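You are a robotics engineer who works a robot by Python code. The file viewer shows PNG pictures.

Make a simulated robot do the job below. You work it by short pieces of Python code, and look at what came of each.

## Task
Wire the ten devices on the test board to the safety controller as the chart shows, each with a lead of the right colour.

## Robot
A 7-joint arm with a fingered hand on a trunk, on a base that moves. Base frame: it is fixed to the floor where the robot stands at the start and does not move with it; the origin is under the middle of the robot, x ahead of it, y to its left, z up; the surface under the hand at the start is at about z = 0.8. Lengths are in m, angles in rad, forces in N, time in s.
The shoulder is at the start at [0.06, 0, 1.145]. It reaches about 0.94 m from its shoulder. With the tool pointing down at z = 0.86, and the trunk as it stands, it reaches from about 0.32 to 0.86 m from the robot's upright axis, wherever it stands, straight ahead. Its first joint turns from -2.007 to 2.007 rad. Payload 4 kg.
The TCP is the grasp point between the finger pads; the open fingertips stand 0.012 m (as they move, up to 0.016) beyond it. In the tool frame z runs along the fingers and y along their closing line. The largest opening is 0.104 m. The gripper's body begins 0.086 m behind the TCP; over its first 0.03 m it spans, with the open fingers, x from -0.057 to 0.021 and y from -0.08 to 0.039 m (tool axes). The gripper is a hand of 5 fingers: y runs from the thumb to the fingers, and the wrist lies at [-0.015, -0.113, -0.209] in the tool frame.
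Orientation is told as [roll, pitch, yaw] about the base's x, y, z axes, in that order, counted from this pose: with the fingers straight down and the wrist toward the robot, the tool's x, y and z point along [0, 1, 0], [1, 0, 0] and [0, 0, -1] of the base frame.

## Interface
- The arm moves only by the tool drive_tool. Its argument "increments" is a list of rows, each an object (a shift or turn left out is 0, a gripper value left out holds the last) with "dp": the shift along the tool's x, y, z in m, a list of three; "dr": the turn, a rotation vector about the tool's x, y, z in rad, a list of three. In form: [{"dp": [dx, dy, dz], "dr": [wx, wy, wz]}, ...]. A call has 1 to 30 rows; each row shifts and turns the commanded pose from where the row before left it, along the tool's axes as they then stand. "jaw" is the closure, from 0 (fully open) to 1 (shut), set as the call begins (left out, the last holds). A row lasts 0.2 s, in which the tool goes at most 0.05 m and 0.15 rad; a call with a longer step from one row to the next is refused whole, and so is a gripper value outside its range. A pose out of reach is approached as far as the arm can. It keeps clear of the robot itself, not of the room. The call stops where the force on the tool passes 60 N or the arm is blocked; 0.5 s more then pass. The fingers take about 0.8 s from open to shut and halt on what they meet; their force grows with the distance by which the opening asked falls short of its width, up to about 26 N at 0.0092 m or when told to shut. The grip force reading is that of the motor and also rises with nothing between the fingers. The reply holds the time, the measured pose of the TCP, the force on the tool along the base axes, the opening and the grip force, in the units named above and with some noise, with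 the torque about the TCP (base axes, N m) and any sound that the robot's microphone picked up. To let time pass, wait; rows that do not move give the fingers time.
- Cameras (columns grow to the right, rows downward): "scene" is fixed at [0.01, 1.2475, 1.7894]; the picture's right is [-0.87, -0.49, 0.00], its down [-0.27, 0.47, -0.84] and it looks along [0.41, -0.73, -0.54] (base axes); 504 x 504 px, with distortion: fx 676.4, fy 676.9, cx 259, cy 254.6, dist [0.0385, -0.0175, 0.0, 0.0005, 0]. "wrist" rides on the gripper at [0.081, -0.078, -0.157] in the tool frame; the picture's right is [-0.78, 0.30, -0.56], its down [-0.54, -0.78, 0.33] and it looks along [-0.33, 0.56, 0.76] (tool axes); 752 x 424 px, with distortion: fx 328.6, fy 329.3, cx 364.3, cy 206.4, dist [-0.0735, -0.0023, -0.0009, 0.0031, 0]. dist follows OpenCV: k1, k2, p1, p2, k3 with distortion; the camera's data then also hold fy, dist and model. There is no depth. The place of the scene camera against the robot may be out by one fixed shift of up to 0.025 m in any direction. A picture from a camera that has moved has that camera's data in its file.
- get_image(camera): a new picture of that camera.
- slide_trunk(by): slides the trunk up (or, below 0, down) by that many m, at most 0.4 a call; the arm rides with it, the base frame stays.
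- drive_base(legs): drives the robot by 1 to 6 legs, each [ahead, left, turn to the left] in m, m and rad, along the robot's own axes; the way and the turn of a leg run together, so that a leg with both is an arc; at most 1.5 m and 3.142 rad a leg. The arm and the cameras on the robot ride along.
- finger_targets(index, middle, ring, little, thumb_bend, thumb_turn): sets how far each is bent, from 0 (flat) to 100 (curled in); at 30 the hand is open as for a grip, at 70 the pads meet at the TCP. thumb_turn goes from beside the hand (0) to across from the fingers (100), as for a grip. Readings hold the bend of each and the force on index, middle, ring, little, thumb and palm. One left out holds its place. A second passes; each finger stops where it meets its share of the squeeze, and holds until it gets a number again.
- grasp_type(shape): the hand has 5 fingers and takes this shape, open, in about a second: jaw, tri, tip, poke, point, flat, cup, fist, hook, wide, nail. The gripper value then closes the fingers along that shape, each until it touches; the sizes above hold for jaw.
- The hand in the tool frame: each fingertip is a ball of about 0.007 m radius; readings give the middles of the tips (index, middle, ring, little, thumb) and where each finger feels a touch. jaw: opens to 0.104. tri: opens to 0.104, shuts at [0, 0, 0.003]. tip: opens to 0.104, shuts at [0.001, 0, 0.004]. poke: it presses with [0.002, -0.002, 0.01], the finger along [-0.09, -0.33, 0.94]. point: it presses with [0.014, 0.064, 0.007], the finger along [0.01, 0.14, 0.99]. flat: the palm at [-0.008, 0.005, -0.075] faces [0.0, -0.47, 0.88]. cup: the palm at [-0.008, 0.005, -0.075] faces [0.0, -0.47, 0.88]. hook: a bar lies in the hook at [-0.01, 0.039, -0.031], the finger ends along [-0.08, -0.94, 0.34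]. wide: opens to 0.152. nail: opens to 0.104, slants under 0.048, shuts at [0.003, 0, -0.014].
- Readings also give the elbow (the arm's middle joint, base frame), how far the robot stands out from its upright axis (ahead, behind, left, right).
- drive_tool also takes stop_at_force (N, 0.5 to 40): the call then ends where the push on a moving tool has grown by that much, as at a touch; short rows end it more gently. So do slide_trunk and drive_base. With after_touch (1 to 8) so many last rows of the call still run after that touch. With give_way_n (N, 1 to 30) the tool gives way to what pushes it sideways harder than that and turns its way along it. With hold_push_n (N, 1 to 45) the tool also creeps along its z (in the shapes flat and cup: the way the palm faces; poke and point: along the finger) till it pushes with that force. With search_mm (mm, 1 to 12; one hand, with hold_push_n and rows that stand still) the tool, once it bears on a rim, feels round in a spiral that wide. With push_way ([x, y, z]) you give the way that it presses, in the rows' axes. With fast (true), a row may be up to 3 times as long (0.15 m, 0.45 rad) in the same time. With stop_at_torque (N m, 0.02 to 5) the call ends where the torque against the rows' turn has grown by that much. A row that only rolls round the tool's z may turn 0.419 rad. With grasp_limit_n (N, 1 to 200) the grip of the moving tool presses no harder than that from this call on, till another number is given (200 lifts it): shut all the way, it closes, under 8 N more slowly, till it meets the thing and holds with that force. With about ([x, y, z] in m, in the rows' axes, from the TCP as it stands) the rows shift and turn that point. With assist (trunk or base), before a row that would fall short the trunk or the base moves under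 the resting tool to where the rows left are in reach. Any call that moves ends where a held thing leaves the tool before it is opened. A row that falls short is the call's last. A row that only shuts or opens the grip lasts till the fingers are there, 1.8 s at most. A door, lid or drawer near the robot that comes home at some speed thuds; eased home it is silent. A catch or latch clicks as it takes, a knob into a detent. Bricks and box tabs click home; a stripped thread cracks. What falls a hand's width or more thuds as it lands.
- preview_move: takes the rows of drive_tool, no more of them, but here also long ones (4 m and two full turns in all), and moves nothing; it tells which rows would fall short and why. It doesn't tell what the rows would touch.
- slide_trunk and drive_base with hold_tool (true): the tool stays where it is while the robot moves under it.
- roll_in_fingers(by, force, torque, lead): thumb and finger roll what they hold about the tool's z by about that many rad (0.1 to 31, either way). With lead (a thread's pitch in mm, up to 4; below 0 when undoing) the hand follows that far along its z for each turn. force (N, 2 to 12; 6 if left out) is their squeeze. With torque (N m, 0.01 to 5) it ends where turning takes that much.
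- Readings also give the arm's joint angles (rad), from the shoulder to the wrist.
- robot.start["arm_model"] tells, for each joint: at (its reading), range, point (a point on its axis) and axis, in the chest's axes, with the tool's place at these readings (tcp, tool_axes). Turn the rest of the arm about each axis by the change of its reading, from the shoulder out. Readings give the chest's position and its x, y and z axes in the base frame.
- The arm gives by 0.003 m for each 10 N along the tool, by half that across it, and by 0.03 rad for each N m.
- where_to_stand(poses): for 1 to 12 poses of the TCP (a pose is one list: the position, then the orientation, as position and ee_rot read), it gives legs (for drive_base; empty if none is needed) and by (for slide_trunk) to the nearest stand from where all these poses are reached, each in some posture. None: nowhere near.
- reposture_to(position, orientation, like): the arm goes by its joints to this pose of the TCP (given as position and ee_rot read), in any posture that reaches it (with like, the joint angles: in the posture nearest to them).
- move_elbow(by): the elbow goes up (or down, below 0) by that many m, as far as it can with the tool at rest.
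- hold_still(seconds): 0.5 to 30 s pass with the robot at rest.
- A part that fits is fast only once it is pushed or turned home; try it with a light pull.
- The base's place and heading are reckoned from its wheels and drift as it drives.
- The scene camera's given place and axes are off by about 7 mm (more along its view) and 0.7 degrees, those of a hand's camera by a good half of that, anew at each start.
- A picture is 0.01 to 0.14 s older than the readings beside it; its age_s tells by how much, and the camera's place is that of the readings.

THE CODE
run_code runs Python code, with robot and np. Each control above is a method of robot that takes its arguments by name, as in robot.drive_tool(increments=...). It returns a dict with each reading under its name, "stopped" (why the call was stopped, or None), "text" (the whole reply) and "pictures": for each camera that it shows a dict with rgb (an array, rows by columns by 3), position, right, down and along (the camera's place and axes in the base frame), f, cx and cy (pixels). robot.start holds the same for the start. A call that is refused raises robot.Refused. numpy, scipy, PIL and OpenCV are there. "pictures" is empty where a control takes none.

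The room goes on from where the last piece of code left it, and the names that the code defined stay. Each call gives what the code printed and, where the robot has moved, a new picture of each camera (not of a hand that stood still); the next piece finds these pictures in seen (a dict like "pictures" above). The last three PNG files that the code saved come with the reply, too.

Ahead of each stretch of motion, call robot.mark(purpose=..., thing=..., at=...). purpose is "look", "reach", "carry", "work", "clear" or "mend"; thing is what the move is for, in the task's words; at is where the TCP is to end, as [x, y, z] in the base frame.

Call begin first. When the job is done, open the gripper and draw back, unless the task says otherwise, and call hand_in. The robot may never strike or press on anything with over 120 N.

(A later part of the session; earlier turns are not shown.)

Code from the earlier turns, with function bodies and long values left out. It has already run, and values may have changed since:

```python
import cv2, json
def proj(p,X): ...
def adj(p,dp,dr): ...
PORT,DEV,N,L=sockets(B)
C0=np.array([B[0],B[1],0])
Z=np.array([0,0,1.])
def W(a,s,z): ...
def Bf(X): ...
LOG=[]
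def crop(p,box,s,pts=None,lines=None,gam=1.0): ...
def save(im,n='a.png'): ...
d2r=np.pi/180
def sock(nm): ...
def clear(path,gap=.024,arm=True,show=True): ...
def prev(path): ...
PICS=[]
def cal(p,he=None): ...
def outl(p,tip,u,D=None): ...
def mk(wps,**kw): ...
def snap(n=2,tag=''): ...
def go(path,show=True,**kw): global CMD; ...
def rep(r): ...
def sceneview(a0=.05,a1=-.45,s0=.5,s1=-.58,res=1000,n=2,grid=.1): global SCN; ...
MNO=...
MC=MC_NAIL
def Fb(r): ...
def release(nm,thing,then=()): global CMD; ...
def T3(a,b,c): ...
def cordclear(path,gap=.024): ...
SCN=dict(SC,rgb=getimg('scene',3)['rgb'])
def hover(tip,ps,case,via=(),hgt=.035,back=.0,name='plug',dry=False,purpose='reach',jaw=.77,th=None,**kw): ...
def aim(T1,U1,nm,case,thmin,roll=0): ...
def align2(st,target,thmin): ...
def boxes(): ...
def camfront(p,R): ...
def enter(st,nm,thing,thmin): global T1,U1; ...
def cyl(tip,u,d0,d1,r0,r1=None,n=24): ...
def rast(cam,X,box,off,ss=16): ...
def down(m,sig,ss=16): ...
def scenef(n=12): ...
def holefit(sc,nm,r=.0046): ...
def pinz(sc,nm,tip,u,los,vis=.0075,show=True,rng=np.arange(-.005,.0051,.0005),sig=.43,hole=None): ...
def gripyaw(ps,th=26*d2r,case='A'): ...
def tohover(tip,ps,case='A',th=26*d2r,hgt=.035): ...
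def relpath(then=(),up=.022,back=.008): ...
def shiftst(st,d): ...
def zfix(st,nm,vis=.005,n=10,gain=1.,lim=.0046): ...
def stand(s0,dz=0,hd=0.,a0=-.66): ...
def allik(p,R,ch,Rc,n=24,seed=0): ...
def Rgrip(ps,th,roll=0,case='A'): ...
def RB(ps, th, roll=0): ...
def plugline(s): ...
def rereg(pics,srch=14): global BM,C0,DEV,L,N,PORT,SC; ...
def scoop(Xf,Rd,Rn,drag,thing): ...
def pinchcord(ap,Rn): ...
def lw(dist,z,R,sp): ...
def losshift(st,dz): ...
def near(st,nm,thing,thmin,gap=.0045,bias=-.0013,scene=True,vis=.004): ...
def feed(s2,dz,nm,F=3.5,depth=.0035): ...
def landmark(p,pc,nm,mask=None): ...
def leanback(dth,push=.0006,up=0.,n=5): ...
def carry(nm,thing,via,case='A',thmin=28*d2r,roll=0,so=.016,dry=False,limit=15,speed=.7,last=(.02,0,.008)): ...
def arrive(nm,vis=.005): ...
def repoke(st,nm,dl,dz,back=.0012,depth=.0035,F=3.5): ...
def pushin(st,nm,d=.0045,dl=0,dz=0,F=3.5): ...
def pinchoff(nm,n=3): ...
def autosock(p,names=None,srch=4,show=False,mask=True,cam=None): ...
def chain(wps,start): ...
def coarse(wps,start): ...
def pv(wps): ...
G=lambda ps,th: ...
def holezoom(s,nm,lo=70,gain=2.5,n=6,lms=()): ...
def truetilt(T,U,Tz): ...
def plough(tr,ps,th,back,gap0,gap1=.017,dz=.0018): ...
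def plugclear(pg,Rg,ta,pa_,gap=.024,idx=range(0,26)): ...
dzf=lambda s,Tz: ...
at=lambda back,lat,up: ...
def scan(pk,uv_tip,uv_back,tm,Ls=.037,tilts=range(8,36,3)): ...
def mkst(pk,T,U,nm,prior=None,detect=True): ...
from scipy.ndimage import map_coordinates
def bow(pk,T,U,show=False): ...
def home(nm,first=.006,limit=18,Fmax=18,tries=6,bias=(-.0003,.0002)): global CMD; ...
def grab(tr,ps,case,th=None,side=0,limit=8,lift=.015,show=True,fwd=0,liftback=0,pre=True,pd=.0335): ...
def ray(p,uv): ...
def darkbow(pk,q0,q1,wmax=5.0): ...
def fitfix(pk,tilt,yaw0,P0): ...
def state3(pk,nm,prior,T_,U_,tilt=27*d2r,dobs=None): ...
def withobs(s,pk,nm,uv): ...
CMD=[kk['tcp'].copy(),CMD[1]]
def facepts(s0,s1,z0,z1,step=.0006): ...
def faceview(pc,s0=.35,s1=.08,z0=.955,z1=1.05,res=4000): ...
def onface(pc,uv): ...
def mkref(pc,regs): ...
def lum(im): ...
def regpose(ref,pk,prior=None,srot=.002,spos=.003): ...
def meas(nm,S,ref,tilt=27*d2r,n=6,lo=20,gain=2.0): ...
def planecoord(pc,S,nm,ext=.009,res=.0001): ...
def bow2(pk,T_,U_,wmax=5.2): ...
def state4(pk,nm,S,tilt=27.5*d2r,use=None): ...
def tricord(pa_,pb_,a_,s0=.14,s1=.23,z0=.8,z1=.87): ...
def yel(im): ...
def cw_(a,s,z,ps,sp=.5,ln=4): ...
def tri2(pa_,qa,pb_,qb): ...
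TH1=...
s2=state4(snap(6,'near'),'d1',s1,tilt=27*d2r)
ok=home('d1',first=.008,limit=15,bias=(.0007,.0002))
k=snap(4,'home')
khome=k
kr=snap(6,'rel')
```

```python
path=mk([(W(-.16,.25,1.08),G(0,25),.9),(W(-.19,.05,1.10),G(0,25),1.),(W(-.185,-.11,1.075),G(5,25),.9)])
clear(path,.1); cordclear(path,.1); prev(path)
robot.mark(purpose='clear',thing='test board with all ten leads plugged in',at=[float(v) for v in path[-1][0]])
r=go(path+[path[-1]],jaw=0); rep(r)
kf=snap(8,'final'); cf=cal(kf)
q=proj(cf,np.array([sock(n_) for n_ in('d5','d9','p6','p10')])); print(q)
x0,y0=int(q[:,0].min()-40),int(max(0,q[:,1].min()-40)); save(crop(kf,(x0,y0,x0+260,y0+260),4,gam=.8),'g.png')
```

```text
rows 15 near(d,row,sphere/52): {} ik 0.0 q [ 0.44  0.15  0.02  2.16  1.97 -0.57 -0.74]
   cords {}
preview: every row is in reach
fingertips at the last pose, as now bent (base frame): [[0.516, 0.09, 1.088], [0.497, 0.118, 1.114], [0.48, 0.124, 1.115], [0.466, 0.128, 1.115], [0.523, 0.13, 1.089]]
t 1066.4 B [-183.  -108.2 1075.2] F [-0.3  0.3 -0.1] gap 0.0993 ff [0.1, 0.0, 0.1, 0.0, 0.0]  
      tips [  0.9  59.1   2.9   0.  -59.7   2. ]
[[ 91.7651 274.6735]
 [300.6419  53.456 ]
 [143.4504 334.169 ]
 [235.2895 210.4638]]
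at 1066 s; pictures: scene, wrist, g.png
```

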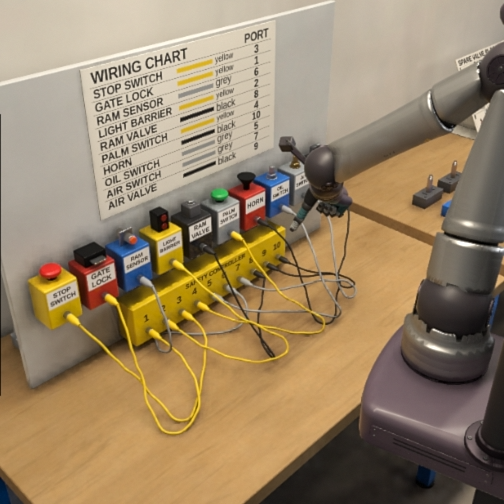

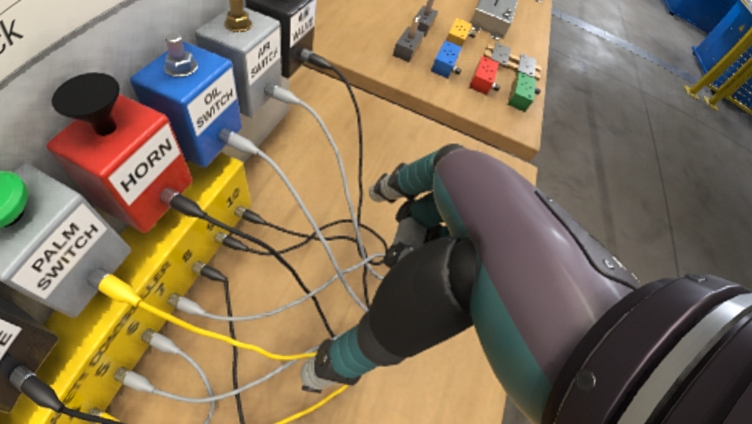

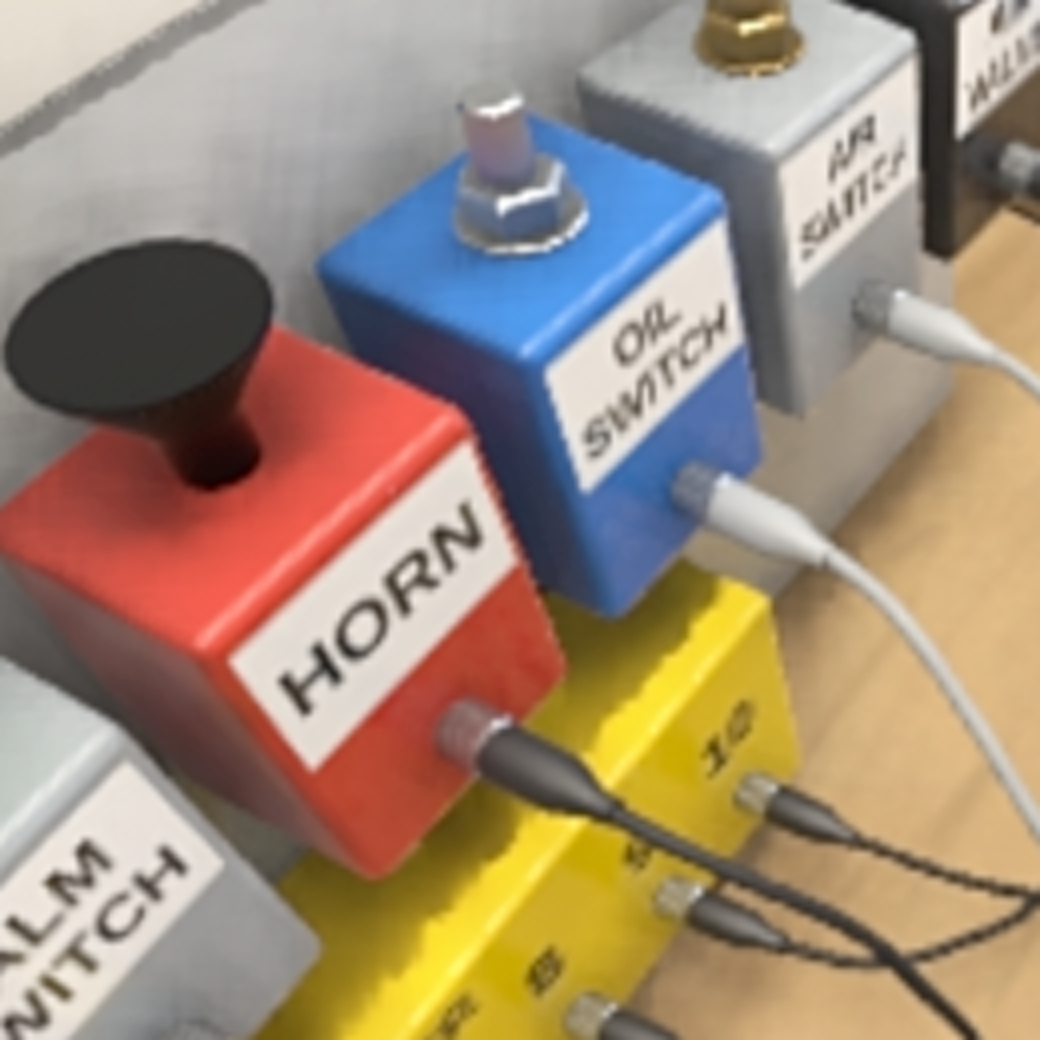

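```python
names=['d4','d5','d6','d7','d8','d9','p5','p6','p7','p8','p9','p10']
nomask=np.zeros((424,752),bool); res={}
for nm in names:
    v,rms=landmark(kf,cf,nm,mask=nomask); res[nm]=v; print(nm,(v[:2]*1000).round(1),round(v[2]/d2r,1),round(rms,1))
tiles=[]
for nm in names:
    q=proj(cf,sock(nm)-N*.015)[0]; b=(q[0]-26,q[1]-20,q[0]+26,q[1]+20)
    tiles.append(crop(cf,b,5,None,outl(cf,sock(nm)+N*.0108+L*res[nm][1],N),.75))
save(np.concatenate([np.concatenate(tiles[i:i+4],1) for i in(0,4,8)],0),'a.png')
sceneview(n=10)
save(crop(SCN,(20,170,370,445),4,gam=.9),'g.png'); save(crop(SCN,(75,10,285,225),4),'t.png')
```

```text
d4 [-1.7 -0.7] 0.5 10.4
d5 [-2.5 -1. ] -1.3 10.2
d6 [-1.9 -0.8] -1.5 11.7
d7 [-2.2 -1.7] -3.1 7.3
d8 [-1.5 -2.6] -1.2 7.0
d9 [-3.3 -2.4] -5.9 5.6
p5 [-1.8 -1.2] 3.9 7.1
p6 [-2.  -0.8] 2.2 7.1
p7 [-2.3 -1.3] 3.4 7.2
p8 [-1.9 -2. ] 1.3 7.2
p9 [-2.4 -1.6] 3.9 7.2
p10 [-1.9 -1.8] 1.1 7.7
at 1066 s; pictures: a.png, g.png, t.png
```

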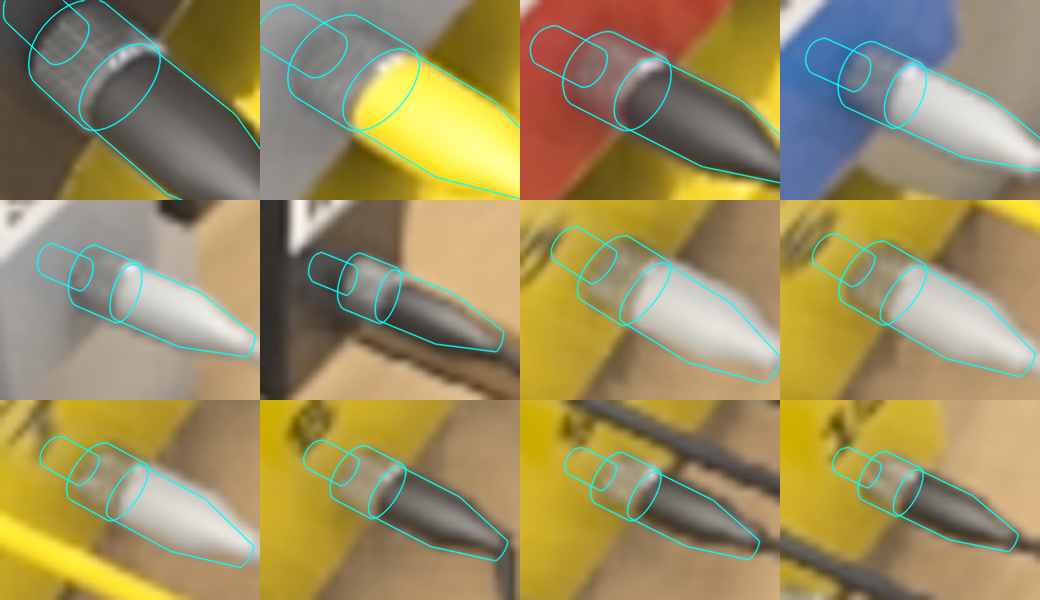

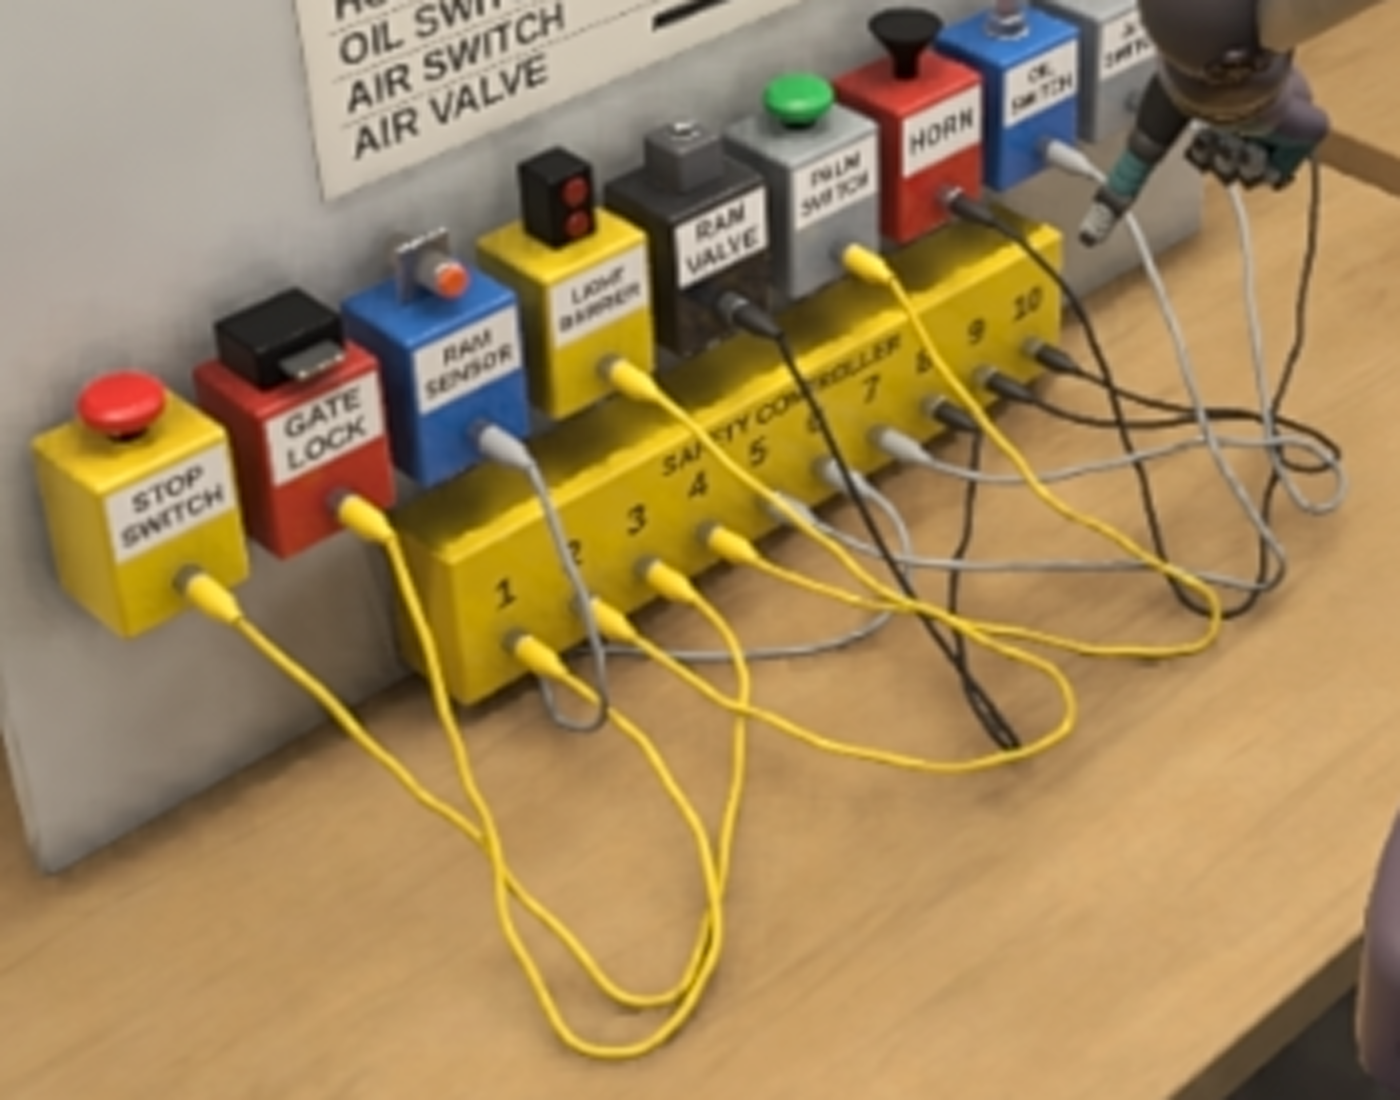

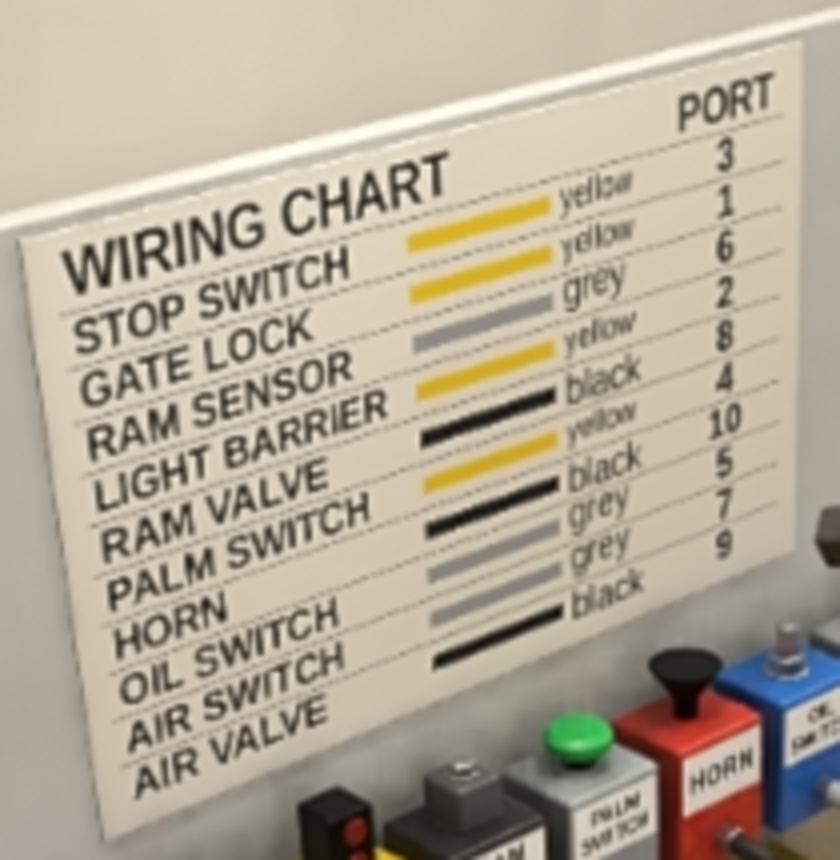

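```python
tiles=[]; cand=[]
for pk in PICS:
    if pk['id']<40: continue
    try: c0=cal(pk)
    except Exception: continue
    X=sock('d9')-N*.02; d=X-c0['position']; dist=np.linalg.norm(d)
    if d@c0['along']/dist<.75 or dist>.5: continue
    q=proj(c0,X)[0]
    if 25<q[0]<720 and 12<q[1]<400 and not MC[int(q[1]),int(q[0])]: cand.append((pk['id'],pk['tag'],round(dist,2),q.round(0)))
print(len(cand)); print([(c_[0],c_[1],float(c_[2])) for c_ in cand])
```

```text
33
[(41, 'near', 0.18), (42, 'near', 0.18), (43, 'near', 0.18), (44, 'push', 0.18), (45, 'push', 0.18), (46, 'push', 0.18), (47, 'push', 0.18), (49, 'push', 0.18), (50, 'push', 0.18), (51, 'push', 0.18), (52, 'push', 0.18), (53, 'push', 0.18), (54, 'push', 0.18), (79, 'pre', 0.37), (80, 'near', 0.37), (81, 'push', 0.37), (82, 'home', 0.37), (121, 'pre', 0.23), (122, 'near', 0.23), (123, 'near2', 0.23), (124, 'push', 0.22), (125, 'leaned', 0.23), (126, 'home', 0.23), (127, 'after release', 0.26), (170, 'pre', 0.3), (171, 'near', 0.29), (172, 'push', 0.29), (173, 'jam', 0.29), (174, 'jam', 0.29), (175, 'jam', 0.29), (176, 'home', 0.29), (177, 'after', 0.33), (369, 'final', 0.47)]
at 1066 s; pictures: none, as the robot has not moved
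```

```python
tiles=[]
for i in (79,121,126,127,170,176,177,369):
    pk=PICS[i]; c0=cal(pk); out=[]
    for nm in ('d9','d8','p10'):
        try: v,rms=landmark(pk,c0,nm,mask=nomask); out.append((nm,(v[:2]*1000).round(1).tolist(),round(float(v[2]/d2r),1),round(float(rms),1)))
        except Exception as e: pass
    print(i,pk['tag'],out)
    q=proj(c0,sock('d9')-N*.008)[0]; tiles.append(crop(c0,(int(q[0])-18,int(q[1])-15,int(q[0])+18,int(q[1])+15),9,gam=.55))
save(np.concatenate([np.concatenate(tiles[i:i+4],1) for i in(0,4)],0),'a.png')
kk=snap(24,'final'); q=proj(cal(kk),np.array([sock('d9')-N*.01,sock('d8')-N*.01]))
save(np.concatenate([crop(kk,(int(q_[0])-22,int(q_[1])-16,int(q_[0])+22,int(q_[1])+16),12,gam=.6) for q_ in q],1),'g.png')
```

```text
79 pre [('d9', [-0.1, 1.3], -7.4, 6.8), ('d8', [-6.8, 5.9], -2.3, 5.6), ('p10', [0.5, -4.4], -6.9, 8.9)]
121 pre [('d9', [1.5, -0.7], -4.1, 7.0), ('d8', [-4.5, -6.6], -18.1, 12.3), ('p10', [2.9, -2.0], 0.6, 3.9)]
numpy/_core/fromnumeric.py:3860: RuntimeWarning: Mean of empty slice.
  return _methods._mean(a, axis=axis, dtype=dtype,
numpy/_core/_methods.py:144: RuntimeWarning: invalid value encountered in scalar divide
  ret = ret.dtype.type(ret / rcount)
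126 home [('d9', [0.8, -1.8], -6.1, 9.3), ('d8', [1.6, -1.6], -5.5, 11.5), ('p10', [0.0, 0.0], 0.0, nan)]
127 after release [('d9', [-0.7, -1.5], -3.1, 6.8), ('d8', [0.1, -1.0], 1.4, 5.7), ('p10', [0.2, -0.9], 3.5, 3.3)]
170 pre [('d9', [-3.0, -0.5], -6.8, 6.7), ('d8', [-2.7, -0.6], 1.0, 6.8), ('p10', [-1.5, -1.3], 1.1, 5.6)]
176 home [('d9', [-2.5, -1.9], -7.6, 6.7), ('d8', [1.7, -1.8], 1.1, 8.8), ('p10', [-1.0, -0.5], 5.0, 7.8)]
177 after [('d9', [-2.7, -1.6], -4.8, 7.2), ('d8', [-2.2, -1.9], 0.8, 6.4), ('p10', [-1.0, -1.9], 1.6, 5.8)]
369 final [('d9', [-3.3, -2.4], -5.9, 5.6), ('d8', [-1.5, -2.6], -1.2, 7.0), ('p10', [-1.9, -1.8], 1.1, 7.7)]
at 1066 s; pictures: a.png, g.png
```

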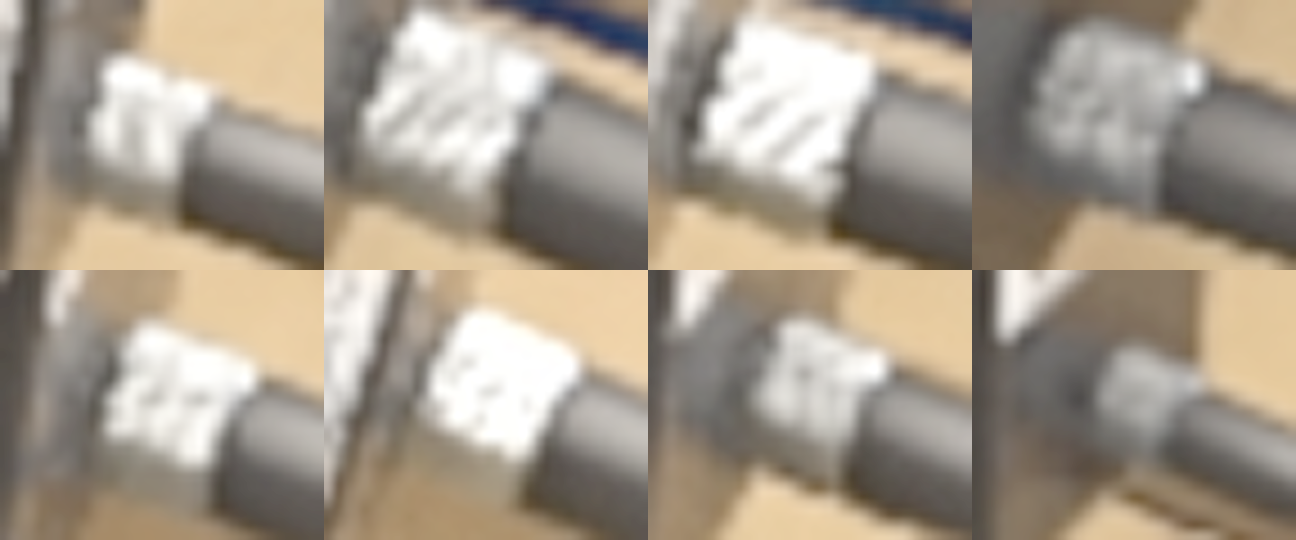

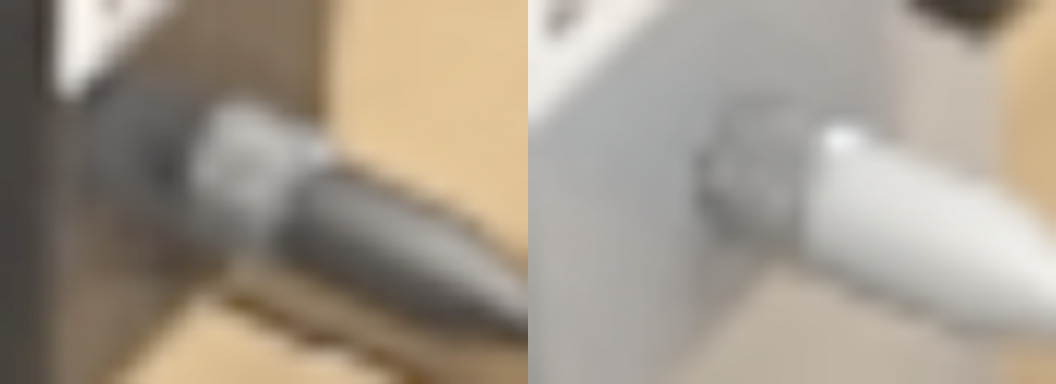

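```python
import re,collections
print(collections.Counter(m_ for l_ in LOG for m_ in re.findall(r'(?:sound|heard|microphone)[^\n]*',l_['text'])))
def labeledge(pc,nm):
    s_=Bf(sock(nm))[1]; zz=np.arange(1.000,1.022,.0001); out=[]
    for ds in np.arange(-.02,.0201,.002):
        X=C0+N*.0003+L*(s_+ds)+Z*zz[:,None]; pr=map_coordinates(pc['rgb'].astype(float).min(2),proj(pc,X).T[::-1],order=1)
        g=np.clip(np.gradient(pr),0,None); i=g[:190].argmax(); w=g*(abs(zz-zz[i])<.0045); out.append((w*zz).sum()/w.sum())
    return np.median(out)
for i in (127,170,177,369):
    pk=PICS[i] if i!=369 else kk; c0=cal(pk); cb=Bf(c0['position']); row=[]
    for nm in ('d5','d6','d7','d8','d9'):
        q=proj(c0,sock(nm))[0]
        if not(15<q[0]<740 and 15<q[1]<410): continue
        try:
            ze=labeledge(c0,nm); v,rms=landmark(pk,c0,nm,mask=nomask); k_=-cb[0]/(cb[2]-1.011)
            row.append((nm,'edge',round(ze*1000,1),'nut',round(v[0]*1000,1),'rel',round((v[0]-(ze-1.0112)*k_)*1000,1)))
        except Exception as e: pass
    print(i,cb.round(3),[tuple(float(x) if not isinstance(x,str) else x for x in r_) for r_ in row])
```

```text
Counter({'heard: snap': 20, 'heard: thud': 1})
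127 [-0.091 -0.243  1.19 ] [('d8', 'edge', 1013.4, 'nut', 0.1, 'rel', -1.0), ('d9', 'edge', 1013.3, 'nut', -0.7, 'rel', -1.7)]
code373:7: RuntimeWarning: invalid value encountered in scalar divide
  g=np.clip(np.gradient(pr),0,None); i=g[:190].argmax(); w=g*(abs(zz-zz[i])<.0045); out.append((w*zz).sum()/w.sum())
170 [-0.044 -0.141  1.15 ] [('d6', 'edge', nan, 'nut', -1.7, 'rel', nan), ('d7', 'edge', 1005.6, 'nut', -7.4, 'rel', -5.6), ('d8', 'edge', 1015.3, 'nut', -2.7, 'rel', -4.0), ('d9', 'edge', 1009.7, 'nut', -3.0, 'rel', -2.5)]
177 [-0.074 -0.128  1.189] [('d6', 'edge', 1008.4, 'nut', -1.4, 'rel', -0.2), ('d7', 'edge', 1008.5, 'nut', -2.1, 'rel', -1.0), ('d8', 'edge', 1009.0, 'nut', -2.2, 'rel', -1.3), ('d9', 'edge', 1009.5, 'nut', -2.7, 'rel', -2.0)]
369 [-0.187 -0.033  1.252] [('d5', 'edge', 1009.9, 'nut', -2.6, 'rel', -1.6), ('d6', 'edge', 1009.8, 'nut', -1.6, 'rel', -0.5), ('d7', 'edge', 1009.6, 'nut', -2.3, 'rel', -1.1), ('d8', 'edge', 1009.7, 'nut', -1.2, 'rel', -0.1), ('d9', 'edge', 1009.2, 'nut', -3.3, 'rel', -1.8)]
at 1066 s; pictures: none, as the robot has not moved
```

```python
print([(p_['id'],p_['tag']) for p_ in PICS[50:60]])
def strip(pc,nm,gam=.6):
    aa=np.arange(.008,-.03,-.0001); ss=np.arange(-.013,.013,.0001); Ss,Aa=np.meshgrid(ss,aa,indexing='ij'); X=sock(nm)+Aa[...,None]*N+Ss[...,None]*L
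    uv=proj(pc,X.reshape(-1,3)).reshape(len(ss),len(aa),2).astype(np.float32); im=cv2.remap(pc['rgb'],uv[...,0],uv[...,1],cv2.INTER_CUBIC); return (255*(im/255.)**gam).astype(np.uint8)
items=[(54,'d9'),(55,'d9'),(82,'d9'),(124,'d9'),(126,'d9'),(176,'d9'),(126,'d8'),(176,'d8'),(khome['id'],'d4')]
T_=[strip(cal(PICS[i]),nm) for i,nm in items]
for t_,(i,nm) in zip(T_,items): cv2.putText(t_,'%d %s'%(i,nm),(5,15),0,.5,(255,0,0),1)
save(np.concatenate([np.concatenate(T_[i:i+3],1) for i in(0,3,6)],0),'a.png')
```

```text
[(50, 'push'), (51, 'push'), (52, 'push'), (53, 'push'), (54, 'push'), (55, 'hover'), (56, 'push'), (57, 'hover'), (58, 'hover'), (59, 'hover')]
at 1066 s; pictures: a.png
```

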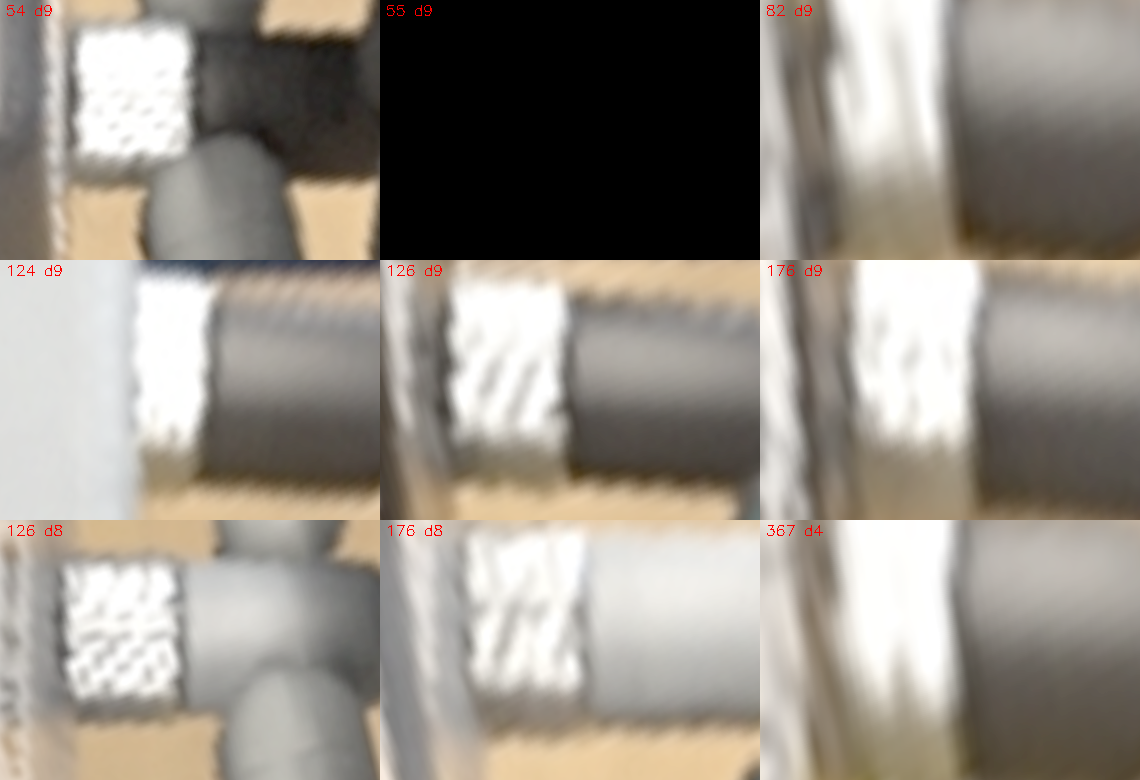

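```python
for l_ in LOG:
    if 45<l_['t']<56 or 126<l_['t']<146: print(l_['t'],(Bf(np.array(l_['position']))*1000).round(1),Fb(l_).round(1),l_['finger_gap'],'SNAP' if 'snap' in l_['text'] else '',(l_.get('stopped') or '')[:20])
best=[]
for pk in PICS[56:]:
    try: c0=cal(pk)
    except Exception: continue
    X=sock('p9')-N*.01; d=X-c0['position']; dist=np.linalg.norm(d); q=proj(c0,X)[0]
    if d@c0['along']/dist>.75 and dist<.33 and 25<q[0]<720 and 12<q[1]<400 and not MC[int(q[1]),int(q[0])] and abs(d@N)/dist<.3: best.append(pk['id'])
print(best)
sel=[best[int(f*(len(best)-1))] for f in(.3,.6,.85,1)]
rows=[]
for i in sel:
    T_=[strip(cal(PICS[i]),nm) for nm in('p8','p9','p10')]
    for t_,nm in zip(T_,('p8','p9','p10')): cv2.putText(t_,'%d %s'%(i,nm),(5,15),0,.5,(255,0,0),1)
    rows.append(np.concatenate(T_,1))
save(np.concatenate(rows,0),'a.png')
```

```text
45.2 [ -31.2 -163.5  844.8] [ 0.3 -0.2 -1. ] 0.0078  
45.7 [ -31.3 -163.5  844.7] [ 0.2  0.3 -0.1] 0.0078  
47.8 [ -25.7 -161.8  843.3] [-0.6 -1.  -1.8] 0.008  stopped in row 6: th
49.3 [ -25.9 -161.7  846.3] [-2.7 -0.9 -1.8] 0.0089  
51.1 [ -21.4 -161.9  847.1] [-6.4 -3.2 -2. ] 0.0089  
53.2 [ -15.3 -162.5  847.3] [-11.9  -1.6  -1.4] 0.0079 SNAP 
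54.1 [ -17.1 -161.7  847.4] [-2.4 -0.8 -1.2] 0.0079  
55.6 [ -16.5 -161.7  847.8] [-0.4 -0.2 -0.1] 0.0309  
126.5 [ -10.5 -388.1  971.7] [-14.1   0.8  -0.5] 0.0094 SNAP 
127.4 [ -12.8 -387.7  970.1] [-0.5  0.6  1.5] 0.0093  
128.9 [ -13.9 -387.4  972.3] [-0.9  0.2  2.2] 0.0259  
132.0 [ -47.1 -160.5  875.3] [ 0.1 -0.8  0. ] 0.0258  
133.9 [ -19.8 -161.4  831.9] [-0.3 -0.6 -0.7] 0.0258  
135.6 [ -19.1 -162.7  831.5] [-0.4 -0.3  0. ] 0.0092  
137.1 [ -16.2 -163.   830.8] [-11.1  -1.5   0.5] 0.0088  
138.2 [ -14.4 -162.1  832.1] [-17.7   1.2  -0.6] 0.0088  
138.9 [ -12.5 -162.4  833.1] [-16.5   1.7   2.5] 0.0088  
139.6 [ -12.2 -163.3  832.1] [-18.5   0.2  -1. ] 0.0087  
140.3 [ -12.  -163.   832.3] [-18.4  -1.3  -0.6] 0.0087  
141.0 [ -11.8 -163.1  832.1] [-18.6   0.5  -0.7] 0.0088  
141.7 [ -11.8 -163.1  832.2] [-19.4   1.1  -0.5] 0.0087  
142.5 [ -13.5 -162.5  833.1] [-6.2  2.9 -0.2] 0.0082  
[56, 67, 68, 69, 70, 71, 72, 73, 74, 75, 79, 80, 81, 84, 85, 87, 110, 111, 112, 113, 114, 131, 132, 133, 134, 140, 141, 142, 143, 144, 145, 146, 147, 148, 149, 150, 151, 152, 153, 154, 155, 156, 160, 161, 162, 163, 164, 165, 166, 170, 171, 172, 173, 174, 175, 176]
at 1066 s; pictures: a.png
```

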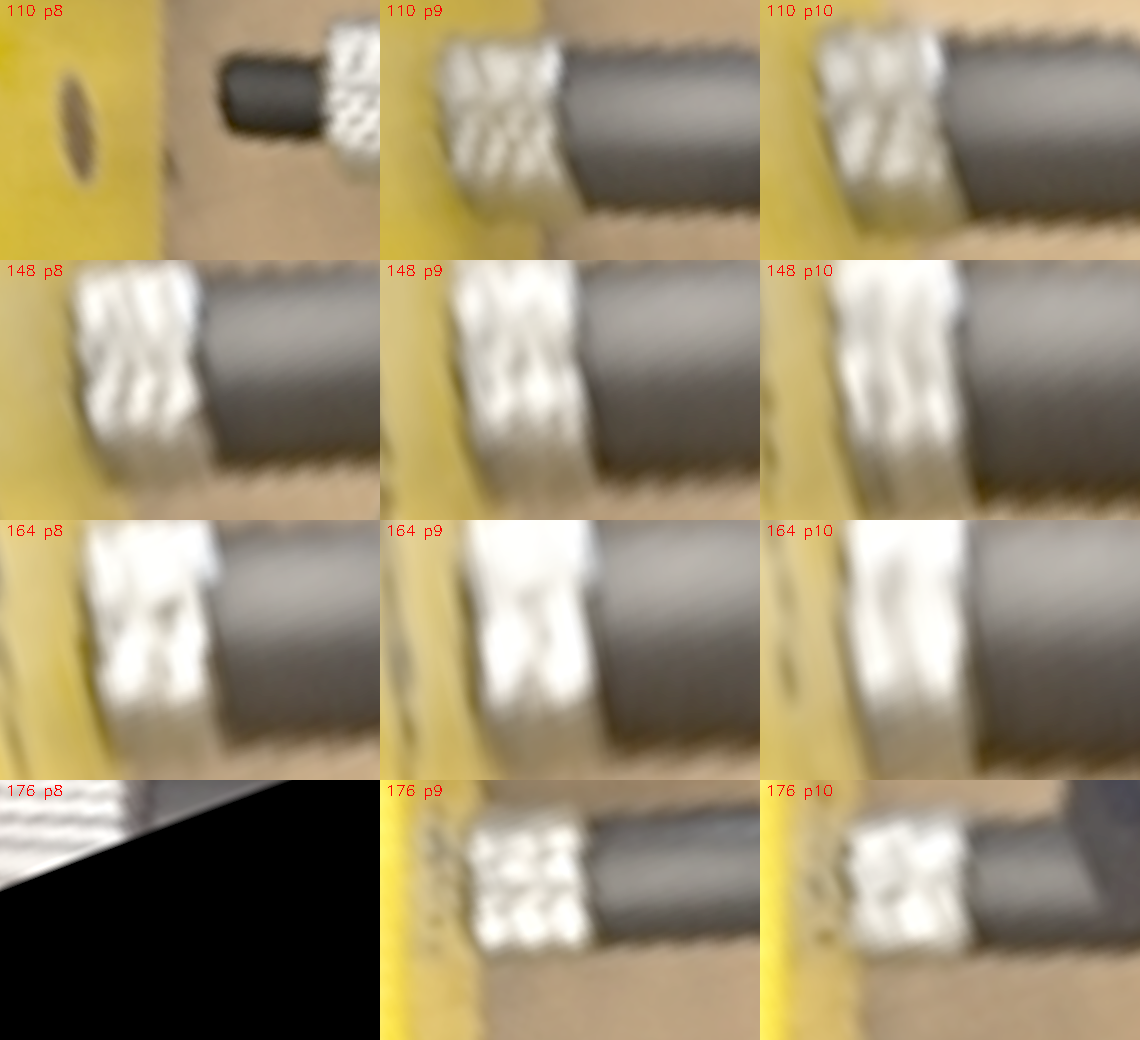

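Request:
hand_in()

```text
Handed in.
```

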